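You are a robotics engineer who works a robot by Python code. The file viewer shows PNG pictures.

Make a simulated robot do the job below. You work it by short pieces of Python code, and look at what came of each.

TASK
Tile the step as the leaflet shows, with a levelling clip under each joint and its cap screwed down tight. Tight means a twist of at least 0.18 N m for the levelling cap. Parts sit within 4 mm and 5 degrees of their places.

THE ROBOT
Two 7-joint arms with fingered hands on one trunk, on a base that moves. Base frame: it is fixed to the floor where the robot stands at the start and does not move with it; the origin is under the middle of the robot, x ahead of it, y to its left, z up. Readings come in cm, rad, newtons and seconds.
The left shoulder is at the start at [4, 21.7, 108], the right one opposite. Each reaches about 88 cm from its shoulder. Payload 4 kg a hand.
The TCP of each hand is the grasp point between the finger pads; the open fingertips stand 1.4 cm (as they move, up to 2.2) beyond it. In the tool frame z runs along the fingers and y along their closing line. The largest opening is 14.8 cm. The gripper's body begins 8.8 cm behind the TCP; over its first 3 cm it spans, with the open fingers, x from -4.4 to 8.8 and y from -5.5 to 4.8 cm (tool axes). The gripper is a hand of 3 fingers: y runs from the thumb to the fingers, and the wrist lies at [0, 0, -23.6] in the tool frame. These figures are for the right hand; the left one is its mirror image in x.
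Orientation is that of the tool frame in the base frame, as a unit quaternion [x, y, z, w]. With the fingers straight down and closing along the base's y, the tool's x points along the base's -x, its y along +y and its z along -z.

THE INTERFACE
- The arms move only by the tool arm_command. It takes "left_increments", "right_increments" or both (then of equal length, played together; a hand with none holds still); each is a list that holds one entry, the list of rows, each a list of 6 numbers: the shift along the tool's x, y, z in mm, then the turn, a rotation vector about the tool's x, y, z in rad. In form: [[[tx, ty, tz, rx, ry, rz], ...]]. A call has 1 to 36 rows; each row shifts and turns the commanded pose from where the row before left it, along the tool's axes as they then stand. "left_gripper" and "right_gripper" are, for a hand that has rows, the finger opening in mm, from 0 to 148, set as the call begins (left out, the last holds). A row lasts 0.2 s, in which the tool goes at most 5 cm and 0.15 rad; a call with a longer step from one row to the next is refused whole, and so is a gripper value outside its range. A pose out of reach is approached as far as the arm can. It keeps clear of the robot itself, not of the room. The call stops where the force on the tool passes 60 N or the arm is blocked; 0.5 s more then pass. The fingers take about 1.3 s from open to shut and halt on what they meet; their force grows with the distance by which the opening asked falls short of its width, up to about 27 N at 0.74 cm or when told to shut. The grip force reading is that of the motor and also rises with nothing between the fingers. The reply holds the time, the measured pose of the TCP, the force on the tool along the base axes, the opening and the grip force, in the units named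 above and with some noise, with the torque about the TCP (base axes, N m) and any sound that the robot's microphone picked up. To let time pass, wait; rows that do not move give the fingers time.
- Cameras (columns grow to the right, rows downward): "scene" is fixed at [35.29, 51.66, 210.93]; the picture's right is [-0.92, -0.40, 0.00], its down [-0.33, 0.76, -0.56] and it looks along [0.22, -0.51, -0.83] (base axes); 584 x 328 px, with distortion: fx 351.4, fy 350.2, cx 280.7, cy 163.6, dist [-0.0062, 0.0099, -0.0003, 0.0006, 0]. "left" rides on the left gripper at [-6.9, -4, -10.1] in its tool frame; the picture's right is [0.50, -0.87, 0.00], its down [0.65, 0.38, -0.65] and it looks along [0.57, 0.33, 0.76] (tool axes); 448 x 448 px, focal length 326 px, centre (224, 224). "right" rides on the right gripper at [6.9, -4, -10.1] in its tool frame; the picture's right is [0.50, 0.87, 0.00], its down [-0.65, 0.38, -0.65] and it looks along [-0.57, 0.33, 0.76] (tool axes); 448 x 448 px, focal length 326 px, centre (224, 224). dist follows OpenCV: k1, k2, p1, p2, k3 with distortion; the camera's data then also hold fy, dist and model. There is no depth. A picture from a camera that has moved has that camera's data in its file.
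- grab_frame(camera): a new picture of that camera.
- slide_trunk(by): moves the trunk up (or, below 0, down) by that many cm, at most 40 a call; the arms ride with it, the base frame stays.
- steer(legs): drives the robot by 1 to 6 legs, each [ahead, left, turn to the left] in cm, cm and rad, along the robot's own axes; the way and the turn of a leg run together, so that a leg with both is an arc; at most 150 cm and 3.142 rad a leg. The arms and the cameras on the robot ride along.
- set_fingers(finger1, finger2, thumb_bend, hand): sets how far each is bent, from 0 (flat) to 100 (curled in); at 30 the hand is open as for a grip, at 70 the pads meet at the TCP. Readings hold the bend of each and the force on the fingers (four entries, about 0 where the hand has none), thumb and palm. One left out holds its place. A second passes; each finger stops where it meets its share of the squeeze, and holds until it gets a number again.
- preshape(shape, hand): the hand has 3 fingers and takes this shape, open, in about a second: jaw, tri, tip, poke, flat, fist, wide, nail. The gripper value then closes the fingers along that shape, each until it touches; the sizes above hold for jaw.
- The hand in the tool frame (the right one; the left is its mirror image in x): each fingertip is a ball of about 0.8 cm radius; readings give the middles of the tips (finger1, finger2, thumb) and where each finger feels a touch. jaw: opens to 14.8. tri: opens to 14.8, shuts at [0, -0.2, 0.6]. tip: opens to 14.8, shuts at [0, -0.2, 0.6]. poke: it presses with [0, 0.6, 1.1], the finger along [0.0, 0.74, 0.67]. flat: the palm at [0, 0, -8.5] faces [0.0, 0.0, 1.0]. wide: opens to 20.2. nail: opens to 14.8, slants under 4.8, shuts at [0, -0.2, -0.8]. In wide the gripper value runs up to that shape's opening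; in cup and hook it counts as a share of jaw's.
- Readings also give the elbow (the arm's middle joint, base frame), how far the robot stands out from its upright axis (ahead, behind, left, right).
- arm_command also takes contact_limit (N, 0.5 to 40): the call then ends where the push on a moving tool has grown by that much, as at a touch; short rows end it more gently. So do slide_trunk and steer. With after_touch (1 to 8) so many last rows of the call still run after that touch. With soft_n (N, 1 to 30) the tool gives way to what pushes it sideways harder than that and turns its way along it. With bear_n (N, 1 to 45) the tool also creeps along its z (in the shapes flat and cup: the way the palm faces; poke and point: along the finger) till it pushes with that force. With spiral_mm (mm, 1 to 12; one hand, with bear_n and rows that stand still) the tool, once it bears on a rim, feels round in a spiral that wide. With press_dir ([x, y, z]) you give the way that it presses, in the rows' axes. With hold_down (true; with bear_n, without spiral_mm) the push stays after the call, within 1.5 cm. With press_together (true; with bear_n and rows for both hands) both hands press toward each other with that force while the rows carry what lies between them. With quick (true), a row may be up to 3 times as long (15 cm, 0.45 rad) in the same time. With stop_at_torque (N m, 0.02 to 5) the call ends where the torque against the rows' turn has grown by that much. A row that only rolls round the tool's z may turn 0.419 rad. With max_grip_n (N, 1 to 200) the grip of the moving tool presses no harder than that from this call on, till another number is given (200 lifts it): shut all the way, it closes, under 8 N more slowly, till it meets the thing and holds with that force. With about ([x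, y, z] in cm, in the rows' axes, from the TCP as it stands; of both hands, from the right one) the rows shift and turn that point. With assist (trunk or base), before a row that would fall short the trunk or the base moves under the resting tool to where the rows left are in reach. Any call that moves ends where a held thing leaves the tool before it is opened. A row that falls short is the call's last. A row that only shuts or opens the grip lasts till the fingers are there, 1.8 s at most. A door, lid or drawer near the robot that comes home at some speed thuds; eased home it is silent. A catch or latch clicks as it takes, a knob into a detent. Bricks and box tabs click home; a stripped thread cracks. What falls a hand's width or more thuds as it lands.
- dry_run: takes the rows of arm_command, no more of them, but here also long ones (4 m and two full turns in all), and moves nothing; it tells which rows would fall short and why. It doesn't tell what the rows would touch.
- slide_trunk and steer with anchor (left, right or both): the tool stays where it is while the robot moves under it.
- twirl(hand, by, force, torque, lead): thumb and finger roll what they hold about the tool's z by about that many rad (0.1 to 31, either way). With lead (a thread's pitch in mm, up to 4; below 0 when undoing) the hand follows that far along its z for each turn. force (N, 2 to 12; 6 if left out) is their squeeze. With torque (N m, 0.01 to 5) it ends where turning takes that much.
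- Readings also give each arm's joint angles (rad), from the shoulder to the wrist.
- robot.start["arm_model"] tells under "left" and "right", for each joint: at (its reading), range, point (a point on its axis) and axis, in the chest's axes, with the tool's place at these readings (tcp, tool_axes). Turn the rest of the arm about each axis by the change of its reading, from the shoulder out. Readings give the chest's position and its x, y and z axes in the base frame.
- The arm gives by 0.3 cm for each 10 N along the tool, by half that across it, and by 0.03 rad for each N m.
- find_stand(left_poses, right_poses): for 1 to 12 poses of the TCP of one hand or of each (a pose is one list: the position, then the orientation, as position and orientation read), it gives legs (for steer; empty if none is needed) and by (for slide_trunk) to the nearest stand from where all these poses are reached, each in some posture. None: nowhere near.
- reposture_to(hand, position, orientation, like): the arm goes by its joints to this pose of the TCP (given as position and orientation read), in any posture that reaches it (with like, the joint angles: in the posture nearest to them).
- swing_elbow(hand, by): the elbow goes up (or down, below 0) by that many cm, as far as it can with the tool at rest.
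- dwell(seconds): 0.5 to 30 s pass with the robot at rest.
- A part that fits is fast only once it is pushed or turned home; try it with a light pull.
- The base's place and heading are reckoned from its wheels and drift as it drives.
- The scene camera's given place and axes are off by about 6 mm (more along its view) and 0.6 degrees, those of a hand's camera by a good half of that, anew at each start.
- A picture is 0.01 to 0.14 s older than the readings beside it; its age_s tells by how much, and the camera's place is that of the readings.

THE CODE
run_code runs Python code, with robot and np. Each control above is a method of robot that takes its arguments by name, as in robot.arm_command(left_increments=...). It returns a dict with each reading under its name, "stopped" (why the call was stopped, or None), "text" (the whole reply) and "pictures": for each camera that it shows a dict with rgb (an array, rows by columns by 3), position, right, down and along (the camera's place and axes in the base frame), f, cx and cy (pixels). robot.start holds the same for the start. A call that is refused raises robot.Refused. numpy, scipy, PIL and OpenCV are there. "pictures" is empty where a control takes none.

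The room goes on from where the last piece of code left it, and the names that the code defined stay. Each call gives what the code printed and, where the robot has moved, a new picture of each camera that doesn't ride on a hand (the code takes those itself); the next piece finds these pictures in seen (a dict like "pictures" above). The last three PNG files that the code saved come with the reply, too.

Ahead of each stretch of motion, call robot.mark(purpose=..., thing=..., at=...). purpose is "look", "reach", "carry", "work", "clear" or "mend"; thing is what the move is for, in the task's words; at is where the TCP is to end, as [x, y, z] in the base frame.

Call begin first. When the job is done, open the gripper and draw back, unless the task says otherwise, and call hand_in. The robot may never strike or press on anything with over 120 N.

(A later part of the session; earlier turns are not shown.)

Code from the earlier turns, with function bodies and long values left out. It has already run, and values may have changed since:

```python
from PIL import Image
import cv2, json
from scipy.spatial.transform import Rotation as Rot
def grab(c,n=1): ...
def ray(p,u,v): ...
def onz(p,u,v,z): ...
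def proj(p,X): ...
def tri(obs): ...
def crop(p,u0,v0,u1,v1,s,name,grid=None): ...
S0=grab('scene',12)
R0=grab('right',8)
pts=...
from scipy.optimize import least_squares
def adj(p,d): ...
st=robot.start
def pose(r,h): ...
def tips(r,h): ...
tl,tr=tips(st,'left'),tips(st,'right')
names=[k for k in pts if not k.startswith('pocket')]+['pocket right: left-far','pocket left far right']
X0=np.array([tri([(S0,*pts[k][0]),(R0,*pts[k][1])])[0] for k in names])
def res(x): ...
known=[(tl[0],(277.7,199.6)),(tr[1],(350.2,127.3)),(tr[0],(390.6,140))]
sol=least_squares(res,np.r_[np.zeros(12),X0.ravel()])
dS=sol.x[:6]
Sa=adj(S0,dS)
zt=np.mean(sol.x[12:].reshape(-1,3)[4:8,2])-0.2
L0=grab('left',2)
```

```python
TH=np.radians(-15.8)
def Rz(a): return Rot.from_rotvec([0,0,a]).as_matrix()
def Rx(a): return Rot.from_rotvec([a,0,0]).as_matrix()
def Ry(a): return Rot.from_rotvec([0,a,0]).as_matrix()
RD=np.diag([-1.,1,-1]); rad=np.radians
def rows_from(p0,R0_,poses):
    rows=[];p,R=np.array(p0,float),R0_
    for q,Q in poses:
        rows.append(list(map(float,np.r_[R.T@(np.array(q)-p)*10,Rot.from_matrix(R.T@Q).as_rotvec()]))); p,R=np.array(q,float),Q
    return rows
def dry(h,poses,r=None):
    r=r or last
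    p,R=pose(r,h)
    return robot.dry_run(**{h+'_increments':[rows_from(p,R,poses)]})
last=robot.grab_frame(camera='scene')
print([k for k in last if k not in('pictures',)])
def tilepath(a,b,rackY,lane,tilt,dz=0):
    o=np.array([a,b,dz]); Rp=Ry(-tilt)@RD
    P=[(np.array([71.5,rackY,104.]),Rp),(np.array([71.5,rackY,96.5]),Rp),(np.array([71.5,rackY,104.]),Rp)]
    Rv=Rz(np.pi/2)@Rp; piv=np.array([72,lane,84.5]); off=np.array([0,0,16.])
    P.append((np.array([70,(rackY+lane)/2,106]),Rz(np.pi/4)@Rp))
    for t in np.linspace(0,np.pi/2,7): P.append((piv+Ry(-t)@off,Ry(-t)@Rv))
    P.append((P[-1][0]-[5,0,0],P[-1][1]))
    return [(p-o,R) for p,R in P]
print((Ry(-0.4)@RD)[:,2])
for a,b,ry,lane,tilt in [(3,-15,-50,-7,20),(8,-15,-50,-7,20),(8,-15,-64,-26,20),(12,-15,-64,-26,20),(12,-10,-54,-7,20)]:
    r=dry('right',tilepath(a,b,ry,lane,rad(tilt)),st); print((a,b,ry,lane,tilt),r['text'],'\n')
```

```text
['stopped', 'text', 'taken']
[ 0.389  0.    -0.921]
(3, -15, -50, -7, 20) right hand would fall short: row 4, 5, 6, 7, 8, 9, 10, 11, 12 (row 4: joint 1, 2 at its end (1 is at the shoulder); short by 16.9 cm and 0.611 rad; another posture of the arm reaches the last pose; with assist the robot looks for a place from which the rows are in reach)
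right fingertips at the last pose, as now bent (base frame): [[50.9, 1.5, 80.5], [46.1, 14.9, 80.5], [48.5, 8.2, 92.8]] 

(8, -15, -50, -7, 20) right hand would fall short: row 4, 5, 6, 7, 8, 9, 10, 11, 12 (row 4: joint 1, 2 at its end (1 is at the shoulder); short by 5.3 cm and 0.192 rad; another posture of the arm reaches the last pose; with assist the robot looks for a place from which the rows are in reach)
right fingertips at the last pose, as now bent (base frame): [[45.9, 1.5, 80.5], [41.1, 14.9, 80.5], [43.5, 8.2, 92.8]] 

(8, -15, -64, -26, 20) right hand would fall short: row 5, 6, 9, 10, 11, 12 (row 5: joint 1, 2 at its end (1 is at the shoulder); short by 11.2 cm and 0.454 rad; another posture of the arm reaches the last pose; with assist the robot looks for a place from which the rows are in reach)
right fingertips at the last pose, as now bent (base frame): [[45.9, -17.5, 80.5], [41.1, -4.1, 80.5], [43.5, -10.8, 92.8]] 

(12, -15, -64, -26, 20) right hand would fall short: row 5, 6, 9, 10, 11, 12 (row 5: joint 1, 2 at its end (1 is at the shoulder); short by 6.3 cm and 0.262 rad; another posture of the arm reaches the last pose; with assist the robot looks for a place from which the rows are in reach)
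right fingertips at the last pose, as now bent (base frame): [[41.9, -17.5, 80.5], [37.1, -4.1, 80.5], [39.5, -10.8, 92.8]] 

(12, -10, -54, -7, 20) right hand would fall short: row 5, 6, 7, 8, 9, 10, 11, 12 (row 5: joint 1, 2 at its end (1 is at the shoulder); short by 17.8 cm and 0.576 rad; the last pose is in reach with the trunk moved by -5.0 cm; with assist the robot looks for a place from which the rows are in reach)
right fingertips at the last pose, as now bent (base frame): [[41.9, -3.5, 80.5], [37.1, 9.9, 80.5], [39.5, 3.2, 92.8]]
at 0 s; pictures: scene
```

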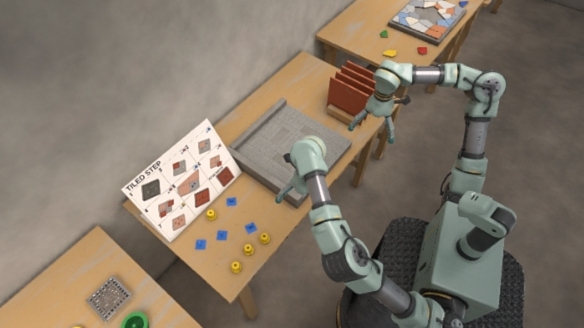

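```python
AM=st['arm_model']
def fk(h,q,full=False):
    m=AM[h]; R=np.eye(3); t=np.zeros(3); P=[];A=[]
    for i in range(7):
        a=np.array(m['axis'][i],float); a/=np.linalg.norm(a); p=np.array(m['point'][i])
        P.append(R@p+t);A.append(R@a)
        Ri=Rot.from_rotvec(a*(q[i]-m['at'][i])).as_matrix()
        t=t+R@(p-Ri@p); R=R@Ri
    p=R@np.array(m['tcp'])+t; Q=R@np.array(m['tool_axes']).T
    return (p,Q,np.array(P),np.array(A)) if full else (p,Q)
def ik(h,p,Q,q0,it=60,center=0.0):
    q=np.array(q0,float); lo,hi=np.array(AM[h]['range']).T
    for k in range(it):
        pp,QQ,P,A=fk(h,q,True)
        e=np.r_[(p-pp)/30,Rot.from_matrix(Q@QQ.T).as_rotvec()]
        if np.linalg.norm(e)<1e-3 and (center==0 or k>10): break
        J=np.vstack([np.cross(A,pp-P).T/30,A.T])
        Ji=J.T@np.linalg.inv(J@J.T+1e-3*np.eye(6)); dq=Ji@e
        if center and k<it-15:
            x=(q-(lo+hi)/2)/((hi-lo)/2); dq+=(np.eye(7)-Ji@J)@(-center*x**5)
        q=np.clip(q+dq*min(1,0.4/max(abs(dq).max(),1e-9)),lo,hi)
    return q,np.linalg.norm(e)
rng=np.random.default_rng(0)
def allik(h,p,Q,n=40):
    lo,hi=np.array(AM[h]['range']).T; out=[]
    for i in range(n):
        q,e=ik(h,p,Q,rng.uniform(lo,hi),50)
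        if e<2e-3: out.append(q)
    return out
def follow(h,poses,q,ch=np.array([0,0,108.])):
    Qs=[q];E=[]
    for (p0,R0_),(p1,R1) in zip(poses[:-1],poses[1:]):
        rv=Rot.from_matrix(R1@R0_.T).as_rotvec(); n=int(max(np.linalg.norm(rv)/0.3,np.linalg.norm(p1-p0)/8))+1
        for s in np.linspace(0,1,n+1)[1:]:
            q,e=ik(h,p0+(p1-p0)*s-ch,Rot.from_rotvec(rv*s).as_matrix()@R0_,q,22,0.15); E.append(e)
        Qs.append(q)
    return np.array(Qs),max(E)
np.set_printoptions(precision=2,suppress=True,linewidth=160)
P=tilepath(6,-15,-50,-7,rad(20)); ch=np.array([0,0,108.])
lo,hi=np.array(AM['right']['range']).T
for q in allik('right',P[0][0]-ch,P[0][1],30):
    Qs,e=follow('right',P,q); mg=np.minimum(Qs-lo,hi-Qs).min()
    print(q,fk('right',q,True)[2][3]+ch,round(e,3),round(mg,2),Qs[-2],fk('right',Qs[-2],True)[2][3]+ch)
```

```text
[ 2.19 -0.13  2.26  1.1  -1.77 -1.37 -1.93] [ 34.53 -19.1  127.89] 1.781 0.0 [ 0.43  0.18 -1.15  2.02 -0.45 -1.22 -1.73] [ 20.22 -25.39  75.5 ]
[-1.15  2.45  1.36  1.1  -1.99  1.75  1.42] [ 31.36 -42.72 119.74] 2.806 0.0 [-1.15  2.57  0.77  2.51 -2.86  2.86  3.  ] [ 33.68 -39.71 119.09]
[ 1.62  0.63 -0.94  1.1  -2.86  2.33  1.04] [ 34.6  -41.19 111.29] 1.213 0.0 [ 1.9  -0.4  -2.57  2.12 -2.86  2.21  2.67] [ 35.79  -5.78 116.48]
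[ 2.3   0.52 -2.57  1.1   2.66 -1.29 -0.99] [ 29.75 -38.38 127.76] 0.097 0.0 [ 0.94  0.24 -1.74  2.02 -0.13 -1.79 -1.01] [ 32.82 -27.49  86.44]
[ 2.22  0.6  -2.34  1.1   2.5  -1.41 -0.87] [ 30.   -40.3  125.57] 0.098 0.2 [ 0.94  0.24 -1.74  2.02 -0.13 -1.79 -1.02] [ 32.77 -27.5   86.38]
[ 1.51 -0.04  0.63  1.1   1.17  2.86 -0.34] [ 40.46 -21.9  108.24] 3.742 0.0 [ 0.83 -0.4  -2.57  0.03 -2.44  2.86 -3.  ] [26.49 -5.81 83.97]
[ 1.46  0.46 -0.43  1.1   1.97 -2.86 -0.13] [ 37.14 -36.8  107.03] 0.107 0.0 [ 0.9   0.25 -1.69  2.02 -0.16 -1.75 -1.07] [ 31.98 -27.68  85.41]
[ 2.3   0.52 -2.57  1.1  -1.2   1.29  1.43] [ 29.76 -38.37 127.76] 1.213 0.0 [ 1.9  -0.4  -2.57  2.12 -2.86  2.21  2.67] [ 35.79  -5.78 116.48]
[ 1.51 -0.04  0.63  1.1   1.17  2.86 -0.34] [ 40.46 -21.9  108.24] 3.742 0.0 [ 1.02 -0.38 -2.57  0.58 -2.41  2.86 -2.92] [31.   -6.52 88.64]
[ 1.65  0.65 -1.02  1.1  -2.77  2.27  1.1 ] [ 34.24 -41.61 112.02] 1.213 0.0 [ 1.9  -0.4  -2.57  2.12 -2.86  2.21  2.67] [ 35.79  -5.78 116.48]
[-1.07  2.47  1.18  1.1   2.31 -1.63 -0.71] [ 30.82 -42.24 121.69] 3.631 0.0 [-1.15  2.57  2.06  2.51 -1.11 -2.86  2.51] [ 32.49 -39.24 122.47]
[-0.95  2.52  0.89  1.1  -1.54  1.46  1.47] [ 30.17 -40.89 124.63] 2.806 0.0 [-1.15  2.57  0.77  2.51 -2.86  2.86  3.  ] [ 33.68 -39.71 119.09]
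[ 1.62  0.63 -0.94  1.1  -2.86  2.33  1.04] [ 34.6  -41.2  111.29] 1.213 0.0 [ 1.9  -0.4  -2.57  2.12 -2.86  2.21  2.67] [ 35.79  -5.78 116.48]
[ 1.67  0.66 -1.07  1.1  -2.7   2.23  1.13] [ 34.03 -41.84 112.52] 1.213 0.0 [ 1.9  -0.4  -2.57  2.12 -2.86  2.21  2.67] [ 35.79  -5.78 116.48]
at 0 s; pictures: none, as the robot has not moved
```

```python
def rv(a,t): return Rot.from_rotvec(np.array(a)*t).as_matrix()
def sub1(a,p,q):
    p=p-a*(a@p);q=q-a*(a@q); return np.arctan2(a@np.cross(p,q),p@q)
def dec(R,a1,a2,a3):
    q=R@a3; c=a1@a2; al=(c*(a2@a3)-a1@q)/(c*c-1); be=(c*(a1@q)-a2@a3)/(c*c-1)
    n=np.cross(a1,a2); g2=(1-al*al-be*be-2*al*be*c)/(n@n)
    if g2<0: return []
    out=[]
    for s in (1,-1):
        z=al*a1+be*a2+s*np.sqrt(g2)*n; t2=sub1(a2,a3,z); t1=sub1(a1,z,q)
        M=(rv(a1,t1)@rv(a2,t2)).T@R; t3=sub1(a3,a2,M@a2); out.append((t1,t2,t3))
    return out
wrap=lambda x:(x+np.pi)%(2*np.pi)-np.pi
def aik(h,p,Q,sw):
    m=AM[h]; A=np.array(m['axis'],float); A/=np.linalg.norm(A,axis=1)[:,None]; P=np.array(m['point']); at=np.array(m['at']); lo,hi=np.array(m['range']).T
    S,E0,W0=P[1],P[3],P[5]; T0=np.array(m['tool_axes']).T
    W=p+Q@(T0.T@(W0-np.array(m['tcp']))); d=np.linalg.norm(W-S)
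    qs=np.linspace(0.42,hi[3],40); ds=[np.linalg.norm(E0+rv(A[3],x-at[3])@(W0-E0)-S) for x in qs]
    if d>ds[0] or d<ds[-1]: return []
    q4=np.interp(-d,-np.array(ds),qs); R4=rv(A[3],q4-at[3]); w=E0+R4@(W0-E0)-S
    def fr(u,e):
        u=u/np.linalg.norm(u); e=e-u*(u@e); e/=np.linalg.norm(e); return np.c_[u,e,np.cross(u,e)]
    F0=fr(w,E0-S); F1=fr(W-S,np.array([0,0,-1.])); out=[]
    for s in sw:
        Ru=F1@Rx(s*(1 if h=='left' else -1)*-1*-1)@F0.T; E=S+Ru@(E0-S)
        for t in dec(Ru,*A[:3]):
            for u in dec((Ru@R4).T@Q@T0.T,*A[4:]):
                q=wrap(np.r_[t,q4-at[3],u]+at); 
                if q[0]<-2: q[0]+=2*np.pi
                mg=np.minimum(q-lo,hi-q).min()
                if mg>0: out.append((q,mg,s,E,W))
    return out
def boxd(p,lo,hi): return np.linalg.norm(np.maximum(np.maximum(lo-p,p-hi),0),axis=-1)
def bodyclear(pts):
    d1=np.minimum(boxd(pts,np.array([-22,-11,-200]),np.array([22,11,-14.5])),boxd(pts,np.array([-16,-17,-200]),np.array([16,17,-14.5])))
    d1=np.minimum(d1,boxd(pts,np.array([-20,-15,-200]),np.array([20,15,-14.5])))
    return np.minimum(d1,boxd(pts,np.array([-10,-13,-15]),np.array([10,13,8]))).min()
def dense(poses,dr=0.35,dp=10):
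    o=[poses[0]]
    for (p0,R0_),(p1,R1) in zip(poses[:-1],poses[1:]):
        v=Rot.from_matrix(R1@R0_.T).as_rotvec(); n=int(max(np.linalg.norm(v)/dr,np.linalg.norm(p1-p0)/dp))+1
        o+=[(p0+(p1-p0)*s,Rot.from_rotvec(v*s).as_matrix()@R0_) for s in np.linspace(0,1,n+1)[1:]]
    return o
def dp(h,poses,cz=108.,sw=np.radians(np.arange(-180,180,12))):
    ch=np.array([0,0,cz]); prev=None; hist=[]
    for k,(p,Q) in enumerate(dense(poses)):
        C=aik(h,p-ch,Q,sw)
        if not C: return 'unreach %d'%k
        S=np.array(AM[h]['point'][1])
        cl=np.array([bodyclear(np.vstack([np.linspace(c[3],c[4],5),np.linspace(c[3],(S+c[3])/2,3)])) for c in C])
        sc=np.minimum([c[1] for c in C],(cl-5)/10); q=np.array([c[0] for c in C])
        if prev is None: best=sc.copy(); arg=None
        else:
            D=np.abs(q[:,None]-prev[0][None]).max(2); V=np.where(D<0.75,prev[1][None]-0.003*D,-9); arg=V.argmax(1); best=np.minimum(sc,V.max(1))
        prev=(q,best); hist.append((C,arg,cl))
    i=best.argmax(); path=[]
    for C,arg,cl in hist[::-1]:
        path.append((C[i][0],C[i][3]+ch,cl[i],np.degrees(C[i][2])));
        if arg is not None: i=arg[i]
    return best.max(),path[::-1]
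for a,b,tilt,cz in [(3,-12,25,108),(7,-12,25,108),(7,-6,25,108),(7,-12,25,102),(10,-12,30,102)]:
    o=[]
    for ry,lane in [(-50,-7),(-54,-7),(-64,-26.5)]:
        r=dp('right',tilepath(a,b,ry,lane,rad(tilt)),cz); o.append(r if isinstance(r,str) else round(r[0],2))
    print(a,b,tilt,cz,o)
r=dp('right',tilepath(5,-12,-50,-7,rad(25)))
for x in r[1]: print(*x)
```

```text
3 -12 25 108 ['unreach 7', 'unreach 7', 'unreach 0']
7 -12 25 108 ['unreach 8', 'unreach 8', np.float64(0.07)]
7 -6 25 108 [np.float64(-9.0), np.float64(-9.0), 'unreach 0']
7 -12 25 102 ['unreach 8', 'unreach 8', 'unreach 8']
10 -12 30 102 [np.float64(-0.5), np.float64(-0.5), 'unreach 13']
n
at 0 s; pictures: none, as the robot has not moved
```

```python
def tilepath(a,b,rackY,lane,tilt,yaw=1):
    o=np.array([a,b,0]); Rp=Ry(-tilt)@RD
    P=[(np.array([71.5,rackY,104.]),Rp),(np.array([71.5,rackY,96.5]),Rp),(np.array([71.5,rackY,104.]),Rp)]
    Rv=Rz(np.pi/2)@Rp; off=np.array([0,0,16.])
    P.append((np.array([64,rackY*0.6+lane*0.4,105]),Rz(np.pi/4)@Rp))
    for t,x,z in [(20,64,86),(35,68,85),(50,72,84.7),(65,72,84.5),(78,72,84.5),(90,72,84.5)]:
        t=rad(t); P.append((np.array([x,lane,z])+Ry(-t)@off,Ry(-t)@Rv))
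    P.append((P[-1][0]-[4.5,2,0],P[-1][1]))
    return [(p-o,R) for p,R in P]
for a,b,tilt,cz in [(3,-12,25,108),(3,-17,25,108),(6,-12,25,108),(6,-12,25,114),(6,-17,25,114),(6,-20,25,108),(6,-12,25,102)]:
    o=[]
    for ry,lane in [(-50,-7),(-54,-7),(-64,-26.5)]:
        r=dp('right',tilepath(a,b,ry,lane,rad(tilt)),cz); o.append(r if isinstance(r,str) else round(r[0],2))
    print(a,b,tilt,cz,o)
r=dp('right',tilepath(5,-15,-50,-7,rad(25)))
for x in r[1]: print(*x)
```

```text
3 -12 25 108 [np.float64(0.01), np.float64(0.01), 'unreach 0']
3 -17 25 108 [np.float64(0.01), np.float64(0.01), np.float64(0.2)]
6 -12 25 108 [np.float64(-0.29), np.float64(-0.29), np.float64(0.09)]
6 -12 25 114 [np.float64(-0.29), np.float64(-0.29), np.float64(0.17)]
6 -17 25 114 [np.float64(-0.29), np.float64(-0.29), np.float64(0.17)]
6 -20 25 108 [np.float64(-0.29), np.float64(-0.29), np.float64(0.04)]
6 -12 25 102 [np.float64(-0.29), np.float64(-0.29), 'unreach 0']
[ 1.73  0.72 -1.26  1.17  1.98 -1.96 -0.51] [ 32.58 -43.54 113.8 ] 21.204039379304422 72.0
[ 1.56  0.77 -1.2   1.29  1.84 -1.85 -0.52] [ 32.04 -44.94 108.84] 21.750622449088223 72.0
[ 1.73  0.72 -1.26  1.17  1.98 -1.96 -0.51] [ 32.58 -43.54 113.8 ] 21.204039379304422 72.0
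[ 1.72  0.73 -1.24  1.33  2.08 -1.97 -0.6 ] [ 32.32 -43.94 113.54] 21.340198715106368 72.0
[ 1.72  0.71 -1.22  1.43  2.17 -1.96 -0.72] [ 32.78 -43.35 113.51] 21.155543844235233 72.0
[ 1.58  0.6  -0.95  1.49  2.26 -2.2  -0.72] [ 35.23 -40.31 110.19] 20.313839386662824 59.99999999999999
[ 1.53  0.48 -0.94  1.62  2.16 -2.14 -0.83] [ 37.34 -36.35 108.51] 19.14801038272328 59.99999999999999
[ 1.49  0.33 -0.95  1.67  2.05 -2.09 -0.98] [ 39.21 -31.   107.12] 17.57808074866095 59.99999999999999
[ 1.59  0.22 -1.16  1.65  1.93 -1.8  -1.26] [ 40.03 -26.79 109.9 ] 16.343412779871205 72.0
[ 1.48  0.25 -1.2   1.89  1.56 -1.76 -1.2 ] [ 39.81 -28.06 105.81] 16.589559298109688 72.0
[ 1.34  0.28 -1.28  2.03  1.14 -1.72 -1.19] [ 39.01 -28.75 100.83] 14.681472076323391 72.0
[ 1.01  0.25 -1.24  2.17  0.66 -1.79 -1.33] [ 34.98 -27.79  89.81] 10.002666307149038 59.99999999999999
[ 0.86  0.28 -1.38  2.15  0.16 -1.6  -1.39] [ 31.49 -28.97  85.2 ] 8.462731606687733 59.99999999999999
[ 0.91  0.31 -1.67  2.02 -0.23 -1.54 -1.13] [ 31.89 -29.77  85.97] 7.64644604038174 72.0
[ 0.71  0.36 -1.54  2.16 -0.33 -1.51 -1.33] [ 26.84 -31.67  81.39] 3.1464460403817363 59.99999999999999
at 0 s; pictures: none, as the robot has not moved
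```

```python
RT=Rz(TH)   # table-aligned working frame -> base
def B(p): return RT@np.array(p,float)
def Tf(p): return np.array(p,float)@RT
def camT(p):
    q=dict(p)
    for k in ['position','right','down','along']: q[k]=Tf(p[k])
    return q
def poseT(h,r=None):
    p,R=pose(r or last,h); return Tf(p),RT.T@R
def leg_to(a,b,hd,r):
    x,y,t=r['robot x, y, heading']; g=B([a,b,0])[:2]; d=(Rz(-t)@np.r_[g-[x,y],0])[:2]; th=TH+hd-t
    if abs(th)<1e-3: return [float(d[0]),float(d[1]),0.0]
    V=np.array([[np.sin(th),-(1-np.cos(th))],[1-np.cos(th),np.sin(th)]])/th
    return [*map(float,np.linalg.solve(V,d)),float(th)]
def mark(pu,th,at): robot.mark(purpose=pu,thing=th,at=[float(round(x,1)) for x in B(at)])
lg=leg_to(2,-15,0,st); print(lg)
mark('reach','first tile',[40,-50,114.7])
last=robot.steer(legs=[lg]); print(last['text'])
R1=grab('right',4); L1=grab('left',2); S1=grab('scene',8)
crop(R1,0,0,448,448,2,'r.png',20); crop(S1,215,40,415,220,7,'s1.png',10)
```

```text
[-0.4088426583514003, -15.116507448663038, -0.27376202181510406]
t: 1.8
left_position: [46.78, -27.69, 114.81]
left_orientation: [0.138, 0.99, 0.001, -0.001]
left_wrist_force: [0.6, -0.1, 0.7]
left_moment: [-0.01, 0.01, 0.01]
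left_finger_gap: 14.78
left_grip_force: 0.1
left_shape: jaw
left_bend: [30.0, 30.0, 30.0]
left_finger forces: [0.1, 0.1, 0.0, 0.1, 0.1, 0.0]
left_fingertips: [[-7.08, 4.16, 0.57], [7.07, 4.12, 0.57], [-0.02, -8.22, 0.54]]
left_joint angles: [2.248, 0.082, -1.787, 1.026, -1.728, 2.258, -1.44]
left_elbow: [35.11, -3.09, 130.7]
right_position: [25.14, -59.66, 114.76]
right_orientation: [0.138, 0.99, 0.002, 0.0]
right_wrist_force: [0.8, 0.0, 0.1]
right_moment: [-0.01, 0.03, 0.03]
right_finger_gap: 14.81
right_grip_force: 0.0
right_shape: jaw
right_bend: [30.0, 30.0, 30.0]
right_finger forces: [0.1, 0.0, 0.1, 0.0, 0.1, 0.0]
right_fingertips: [[7.1, 4.16, 0.63], [-7.04, 4.06, 0.59], [-0.01, -8.28, 0.62]]
right_joint angles: [-0.152, 2.51, 0.325, 1.682, -1.229, 1.847, 1.316]
right_elbow: [-2.75, -59.13, 137.38]
trunk travel left (down, up): [-25.0, 25.6]
robot x, y, heading: [-2.35, -15.08, -0.275]
stands out: [60.2, 27.6, 29.0, 50.4]
chest position: [-2.2, -15.42, 107.97]
chest axes: [[0.9625, -0.2714, -0.0019], [0.2714, 0.9625, 0.0017], [0.0014, -0.0022, 1.0]]
at 2 s; pictures: scene, r.png, s1.png
```

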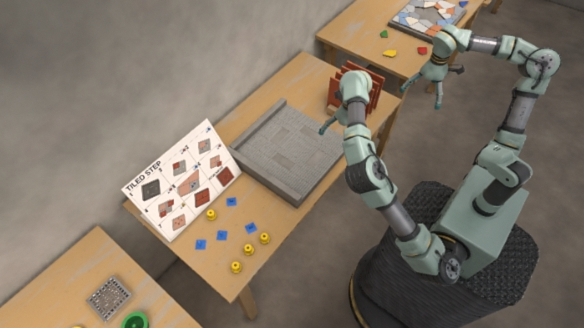

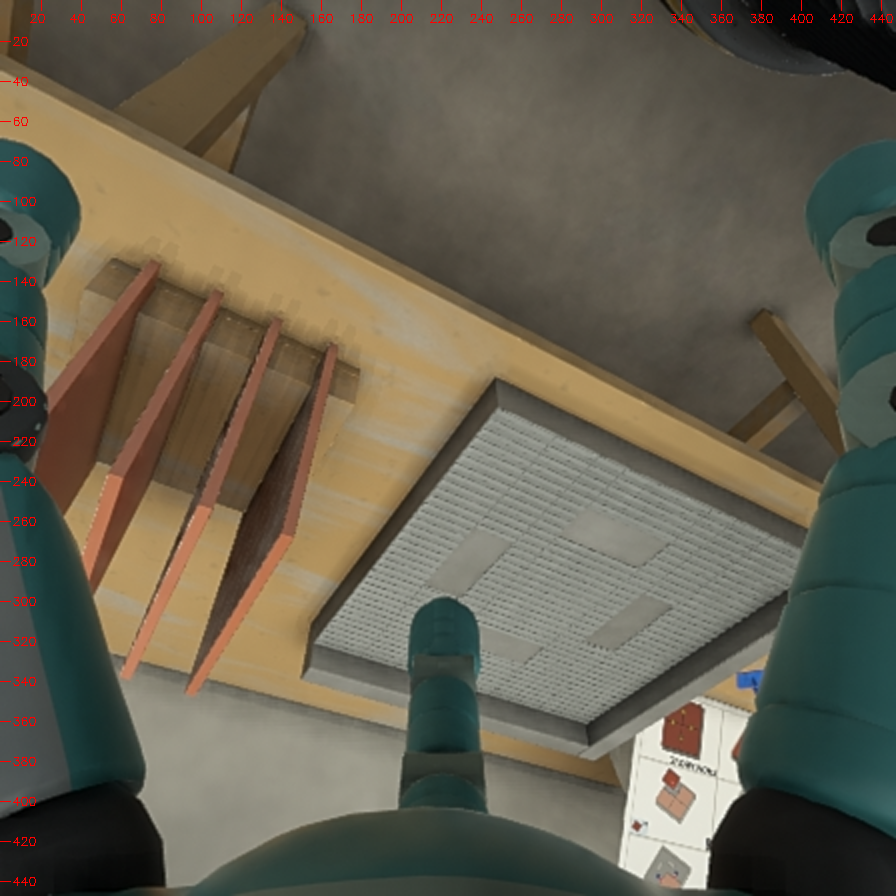

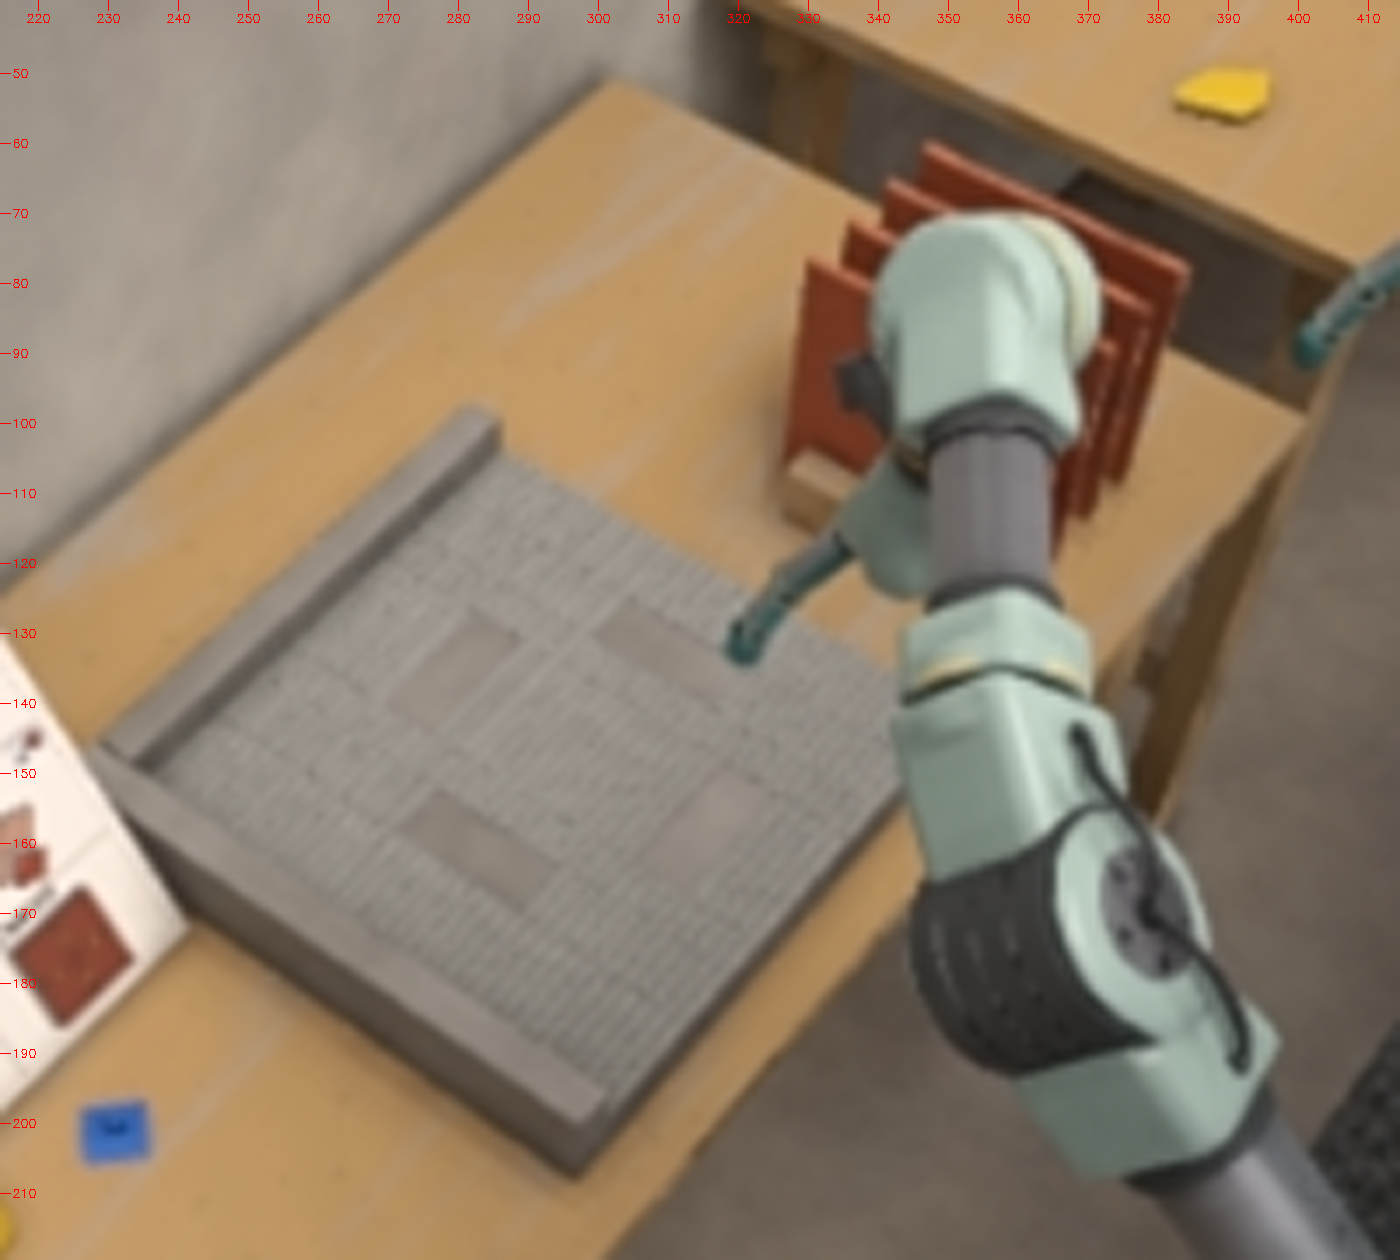

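```python
R1=grab('right',10)
crop(R1,10,110,200,360,5,'r.png',10); crop(R1,140,180,420,400,5,'r2.png',10); crop(L1,0,0,448,448,2,'l.png',20)
```

```text
at 2 s; pictures: r.png, r2.png, l.png
```

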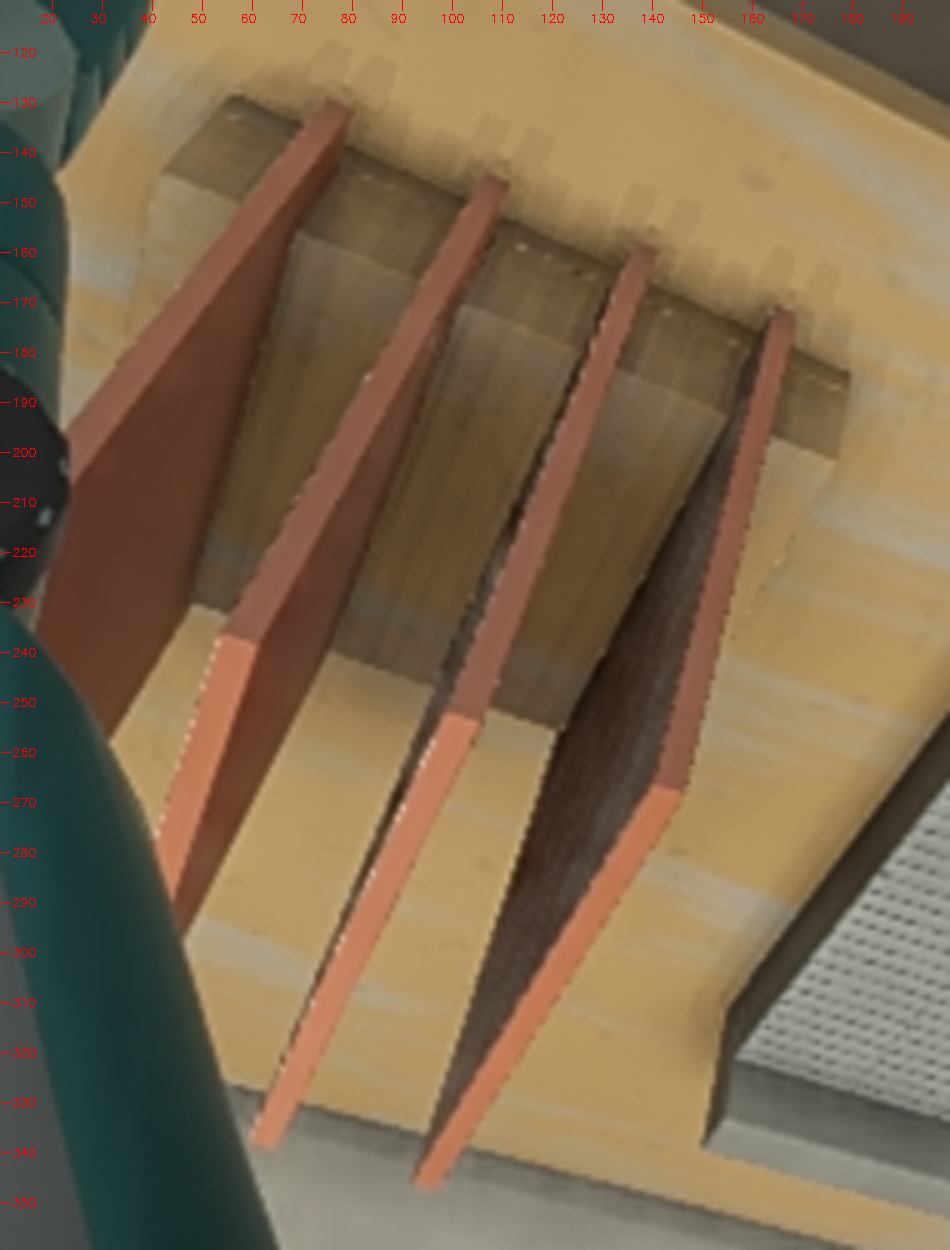

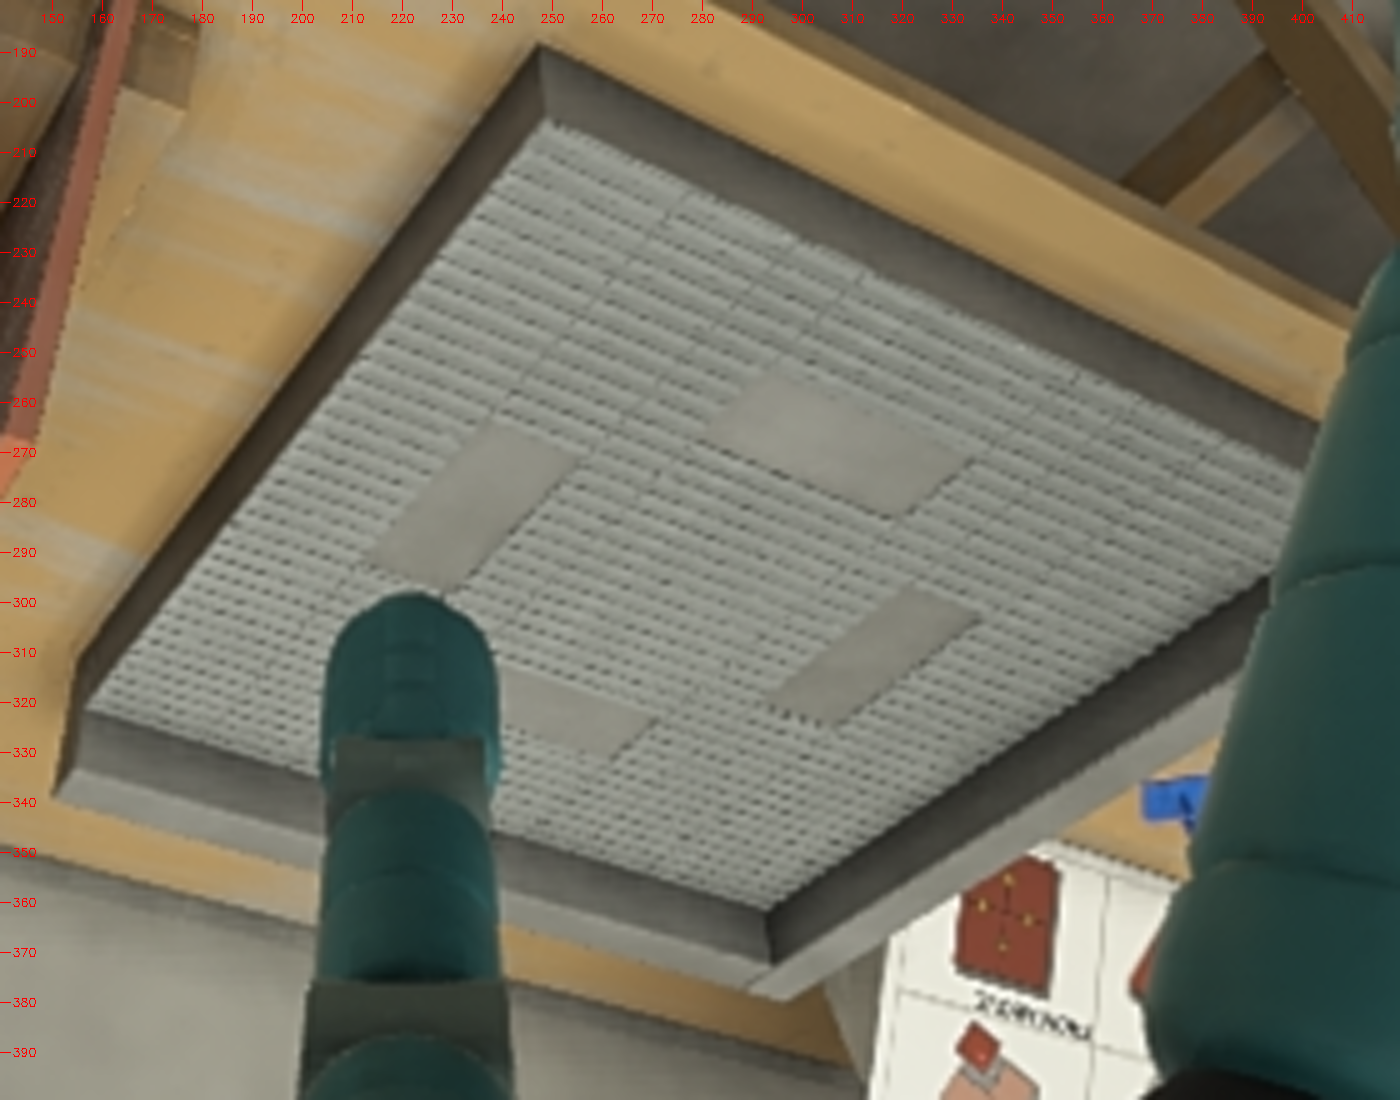

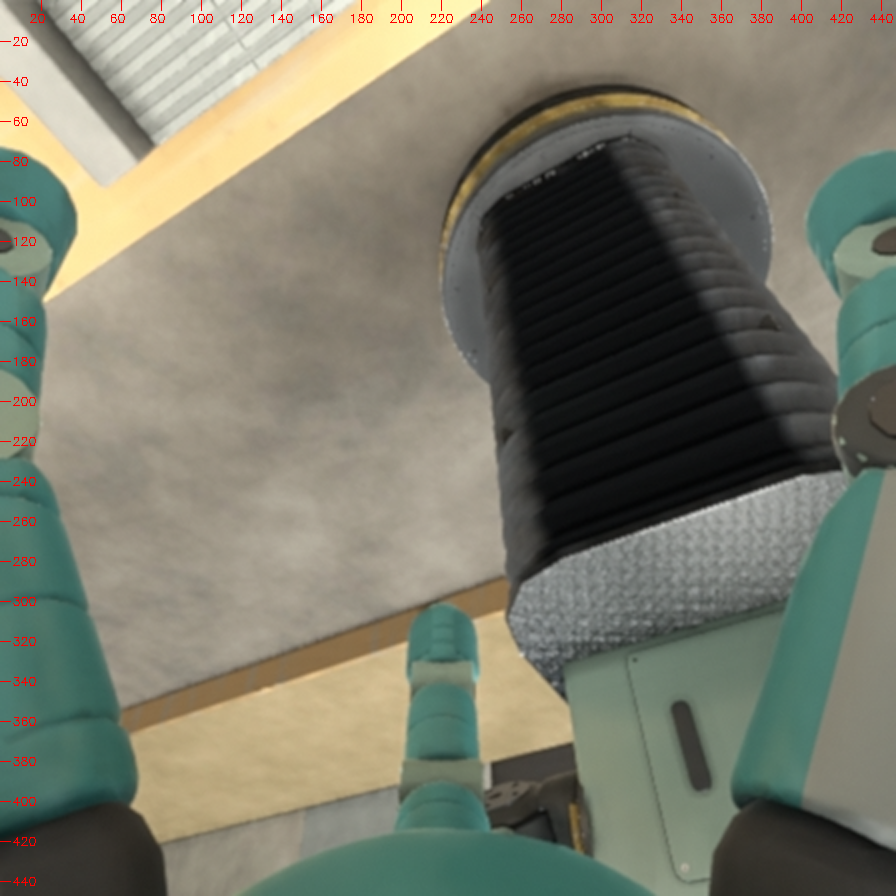

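```python
R1=grab('right',30)
a=R1['f32'][160:350,50:175]
a=np.clip((a-30)*2.6,0,255).astype(np.uint8)
Image.fromarray(cv2.resize(a,None,fx=7,fy=7,interpolation=cv2.INTER_CUBIC)).save('r.png')
Rt0,Rt1=camT(R0),camT(R1); St=camT(Sa)
cor={'nr top':((73.8,33.5),(249,203.5)),'nr bot':((86,26),(247.5,188.3)),'inner top':((142.5,326),(293.8,372)),'inner bot':((145.8,313.5),(293.3,361.5)),
'outer top':((146,336.3),(296,379.5)),'pk near l-far':((175,201),(318,283)),'pk near l-near':((194,186),(333.5,272)),'pk near r-far':((123,162.5),(278.5,266)),
'pk left far l':((160,264),(305,324.7)),'pk left near l':((196.5,236),(336,302.7)),'pk left far r':((143,252.5),(291.5,320.5)),'pk right near l':((92,161),(256.3,271)),'pk right far r':((32,184.5),(211,291.5))}
for k,(a,b) in cor.items():
    X,e=tri([(Rt0,*a),(Rt1,*b)]); print(k,X,np.round(e,2))
for k,(a,b) in {'t1 far top':((330.4,76.5),(95,346.8)),'t1 near top':((368,94.8),(143.3,267.3)),'t2 far top':((336.3,71.2),(62.5,338.8)),'t1 near bot':((360,125),(165.8,171.7))}.items():
    X,e=tri([(St,*a),(Rt1,*b)]); print(k,X,np.round(e,2))
```

```text
nr top [ 58.62 -35.28  83.31] [0.18 0.18]
nr bot [ 58.6  -35.27  79.08] [0.19 0.19]
inner top [98.76  4.42 85.23] [0.07 0.07]
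inner bot [97.53  3.82 82.96] [0.16 0.16]
outer top [101.81   7.59  85.25] [0.16 0.16]
pk near l-far [ 69.04 -11.85  82.61] [0.24 0.24]
pk near l-near [ 64.52 -11.85  83.03] [0.32 0.32]
pk near r-far [ 69.02 -21.79  82.54] [0.14 0.14]
pk left far l [83.1  -3.74 82.09] [0.12 0.12]
pk left near l [72.13 -4.24 82.79] [0.22 0.22]
pk left far r [82.47 -8.26 82.63] [0.23 0.23]
pk right near l [ 71.65 -25.21  83.23] [0.2 0.2]
pk right far r [ 82.26 -29.45  82.71] [0.12 0.12]
t1 far top [ 80.76 -48.49 100.55] [0.36 0.36]
t1 near top [ 61.21 -48.68 100.69] [0.16 0.16]
t2 far top [ 80.6  -53.01 100.65] [0.37 0.37]
t1 near bot [ 61.32 -48.72  80.55] [0.35 0.35]
at 2 s; pictures: r.png
```

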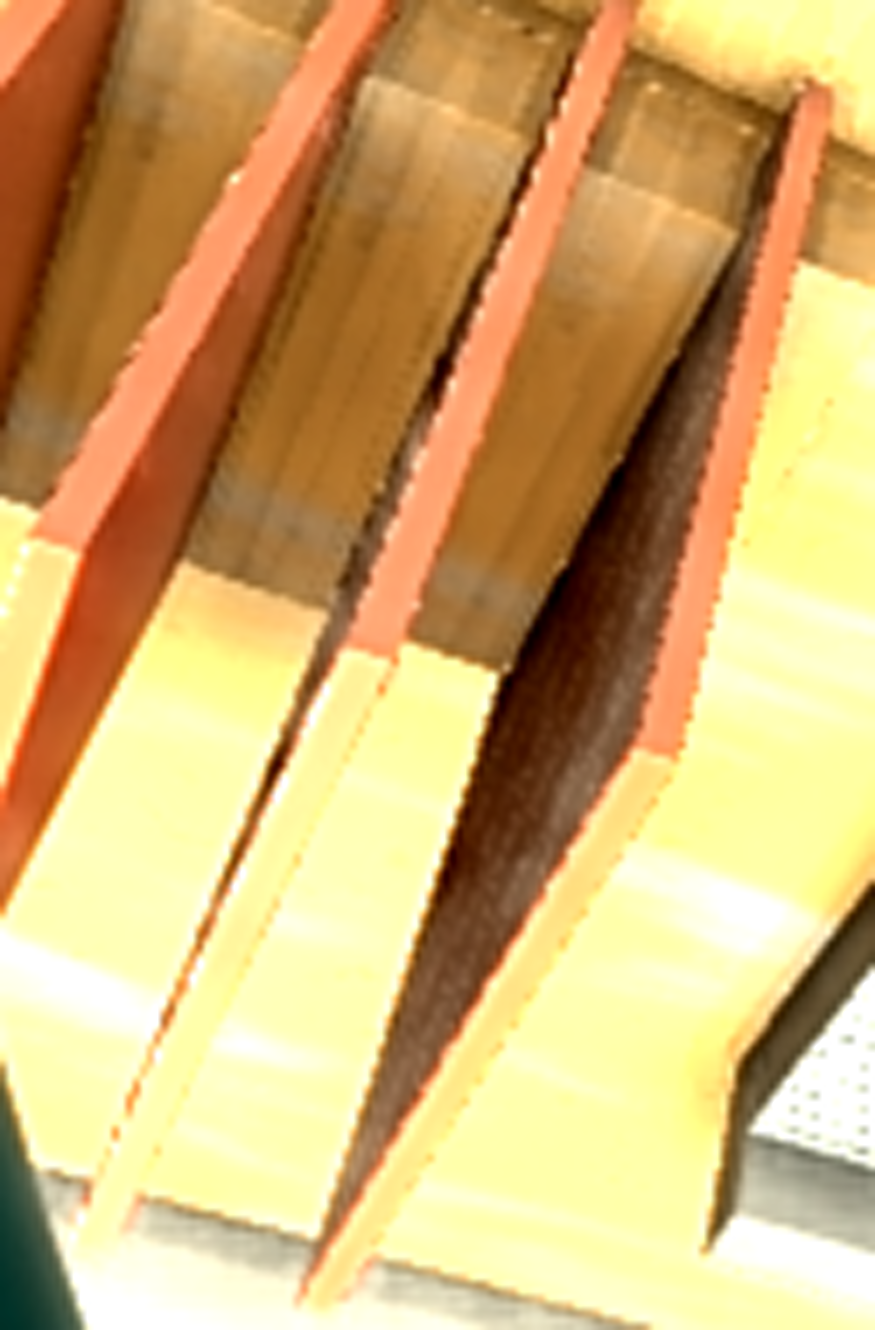

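```python
from scipy.interpolate import PchipInterpolator
from scipy.spatial.transform import RotationSpline, Slerp
def HR(yaw): return Rz(rad(yaw))@RD
def plan(start,wps,v=4.0,w=0.14,ease=True,n=None,linear=False):
    P=np.array([start[0]]+[np.array(x[0],float) for x in wps]); Rs=Rot.from_matrix([start[1]]+[x[1] for x in wps])
    seg=[max(np.linalg.norm(P[i+1]-P[i])/v,(Rs[i+1]*Rs[i].inv()).magnitude()/w,1e-3) for i in range(len(P)-1)]
    t=np.r_[0,np.cumsum(seg)]
    fp=(lambda s:np.array([np.interp(s,t,P[:,k]) for k in range(3)]).T) if linear or len(P)==2 else PchipInterpolator(t,P)
    fr=Slerp(t,Rs); s=np.linspace(0,t[-1],600); p=fp(s); r=fr(s)
    ds=np.maximum(np.linalg.norm(np.diff(p,axis=0),axis=1)/v,(r[1:]*r[:-1].inv()).magnitude()/w)+1e-9; L=np.r_[0,np.cumsum(ds)]
    N=n or int(np.ceil(L[-1]+(1.0 if ease else 0)-1e-6)); N=max(N,1)
    wt=np.ones(N)
    if ease and N>=3: wt[0]=0.5; wt[-1]=0.5
    u=np.interp(np.cumsum(wt)/wt.sum()*L[-1],L,s); u=np.clip(u,0,t[-1])
    return [(fp(np.array([x]))[0],fr(x).as_matrix()) for x in u]
def go(h,wps,v=4.0,w=0.14,grip=None,ease=True,hold=0,dryrun=False,linear=False,start=None,**kw):
    global last
    s=start or poseT(h); ps=plan(s,wps,v,w,ease,linear=linear); rows=rows_from(*s,ps)+[[0.0]*6]*hold
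    if dryrun:
        print(len(rows),robot.dry_run(**{h+'_increments':[rows]})['text']); return
    assert len(rows)<=36,len(rows)
    a={h+'_increments':[rows]}
    if grip is not None: a[h+'_gripper']=grip
    last=robot.arm_command(**a,**kw); rep(h,wps[-1]); return last
def rep(h,tgt=None):
    p,R=poseT(h); r=last
    s=f"t{r['t']} {h} p{p} F{Tf(r[h+'_wrist_force'])} M{Tf(r[h+'_moment'])} gap {r[h+'_finger_gap']} grip {r[h+'_grip_force']} ff{r[h+'_finger forces']} q{np.array(r[h+'_joint angles'])} stopped={r['stopped']}"
    if tgt is not None: s+=f" err{p-tgt[0]} {Rot.from_matrix(R@tgt[1].T).as_rotvec().round(3).tolist()}"
    ex=[l for l in r['text'].split('\n') if not l.startswith(('left_','right_','t:','trunk travel','robot x','stands out','chest'))]
    print(s,*ex)
print(poseT('left'),poseT('right'))
go('left',[((49,6,114),HR(100)),((44,22,110),HR(200))],dryrun=True)
```

```text
(array([ 52.55, -13.91, 114.81]), array([[-1.,  0., -0.],
       [ 0.,  1.,  0.],
       [ 0.,  0., -1.]])) (array([ 40.43, -50.56, 114.76]), array([[-1.,  0., -0.],
       [ 0.,  1.,  0.],
       [ 0.,  0., -1.]]))
26 every row is in reach
left fingertips at the last pose, as now bent (base frame): [[41.5, 4.9, 109.5], [55.6, 5.9, 109.5], [47.6, 17.7, 109.5]]
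at 2 s; pictures: scene
```

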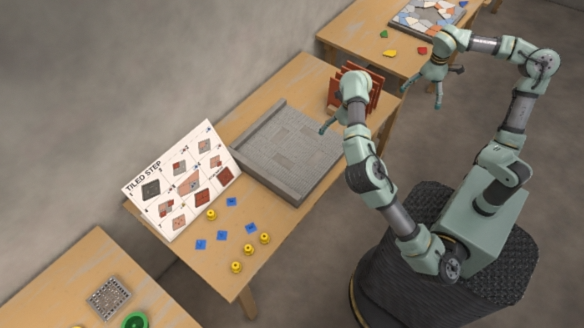

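```python
mark('reach','levelling clip',[44,22,110])
go('left',[((49,6,114),HR(100)),((44,22,110),HR(200))])
L2=grab('left',10); crop(L2,0,0,448,448,2,'l.png',20)
S2=grab('scene',8); crop(S2,300,40,420,140,9,'s1.png',10)
```

```text
t7.6 left p[ 43.93  22.29 109.96] F[-0.08  0.29 -0.1 ] M[ 0.02  0.01 -0.02] gap 14.78 grip 0.1 ff[0.0, 0.0, 0.1, 0.0, 0.0, 0.1] q[ 2.29  1.02 -1.75  1.65 -2.19  2.58  1.55] stopped=None err[-0.07  0.29 -0.04] [-0.003, -0.003, 0.001] left joints allow a turn about the tool's z of: [4.712, -1.571]
at 8 s; pictures: scene, l.png, s1.png
```

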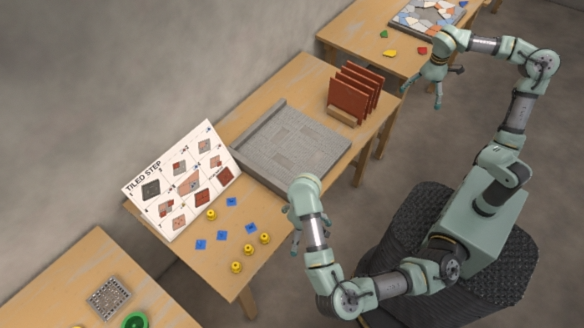

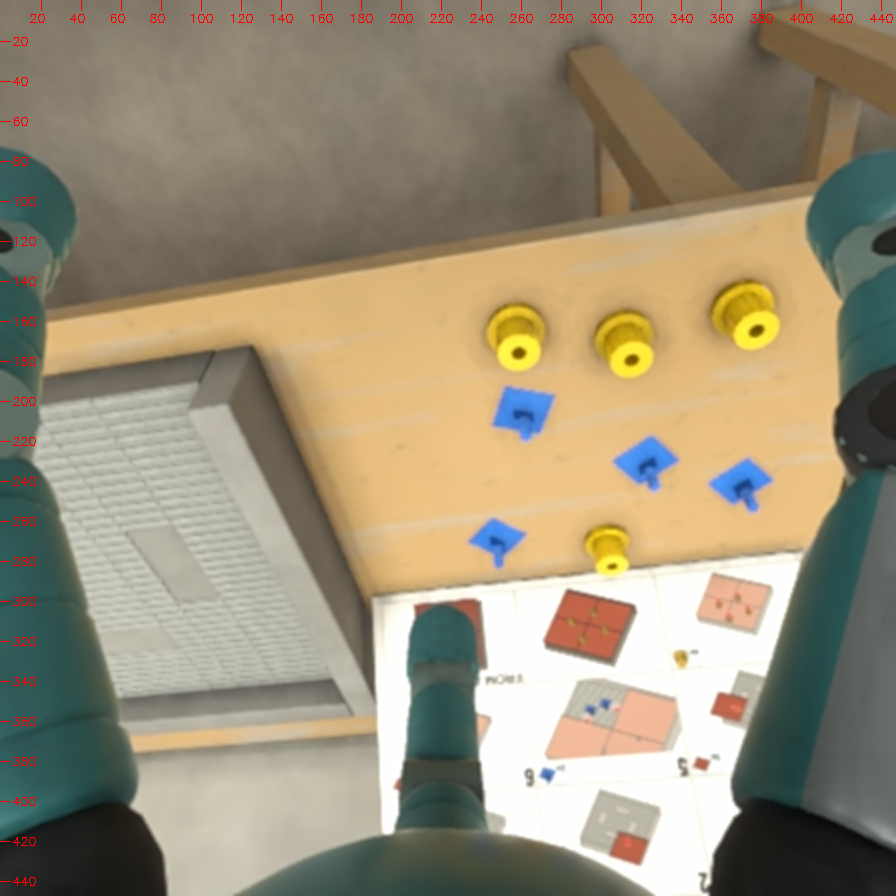

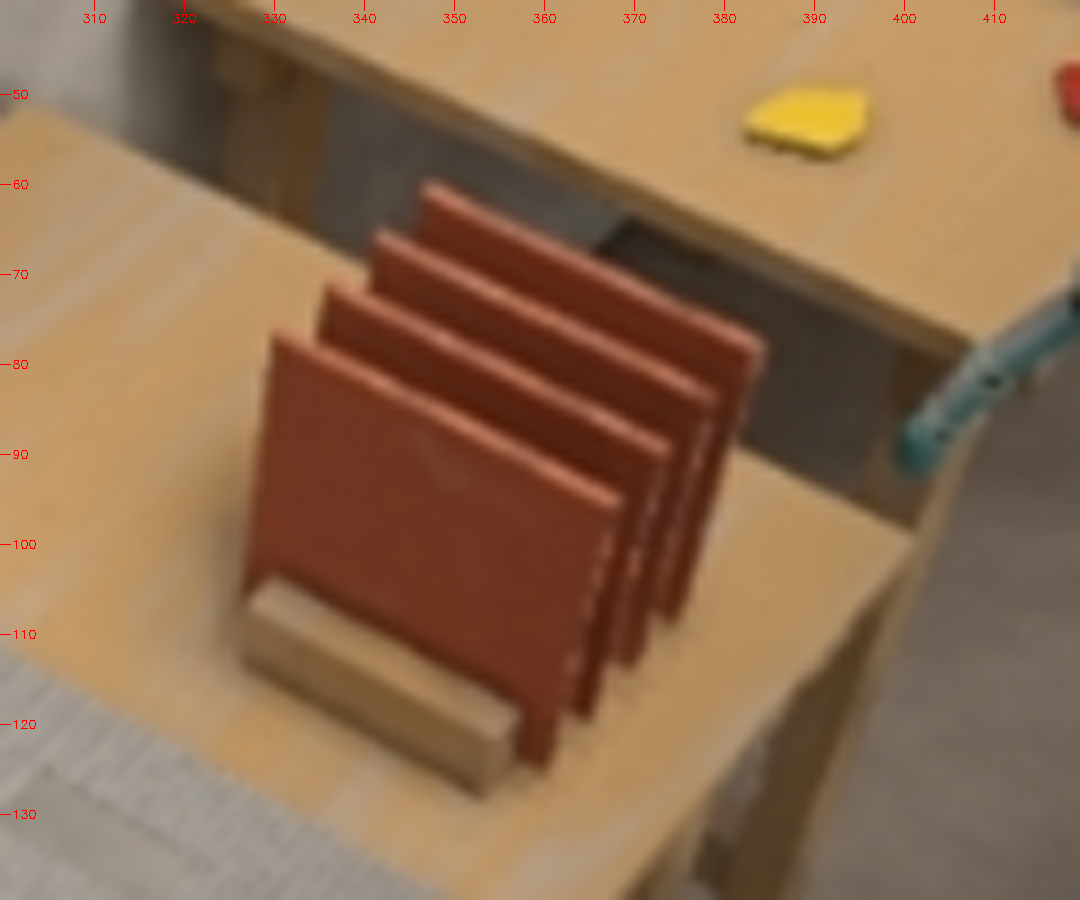

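```python
a=L2['rgb'][270:448,180:410][::-1,::-1]
Image.fromarray(cv2.resize(a,None,fx=6,fy=6,interpolation=cv2.INTER_CUBIC)).save('l.png')
crop(L2,10,150,210,380,5,'l2.png',10); crop(L2,220,130,400,300,7,'l3.png',10)
```

```text
at 8 s; pictures: l.png, l2.png, l3.png
```

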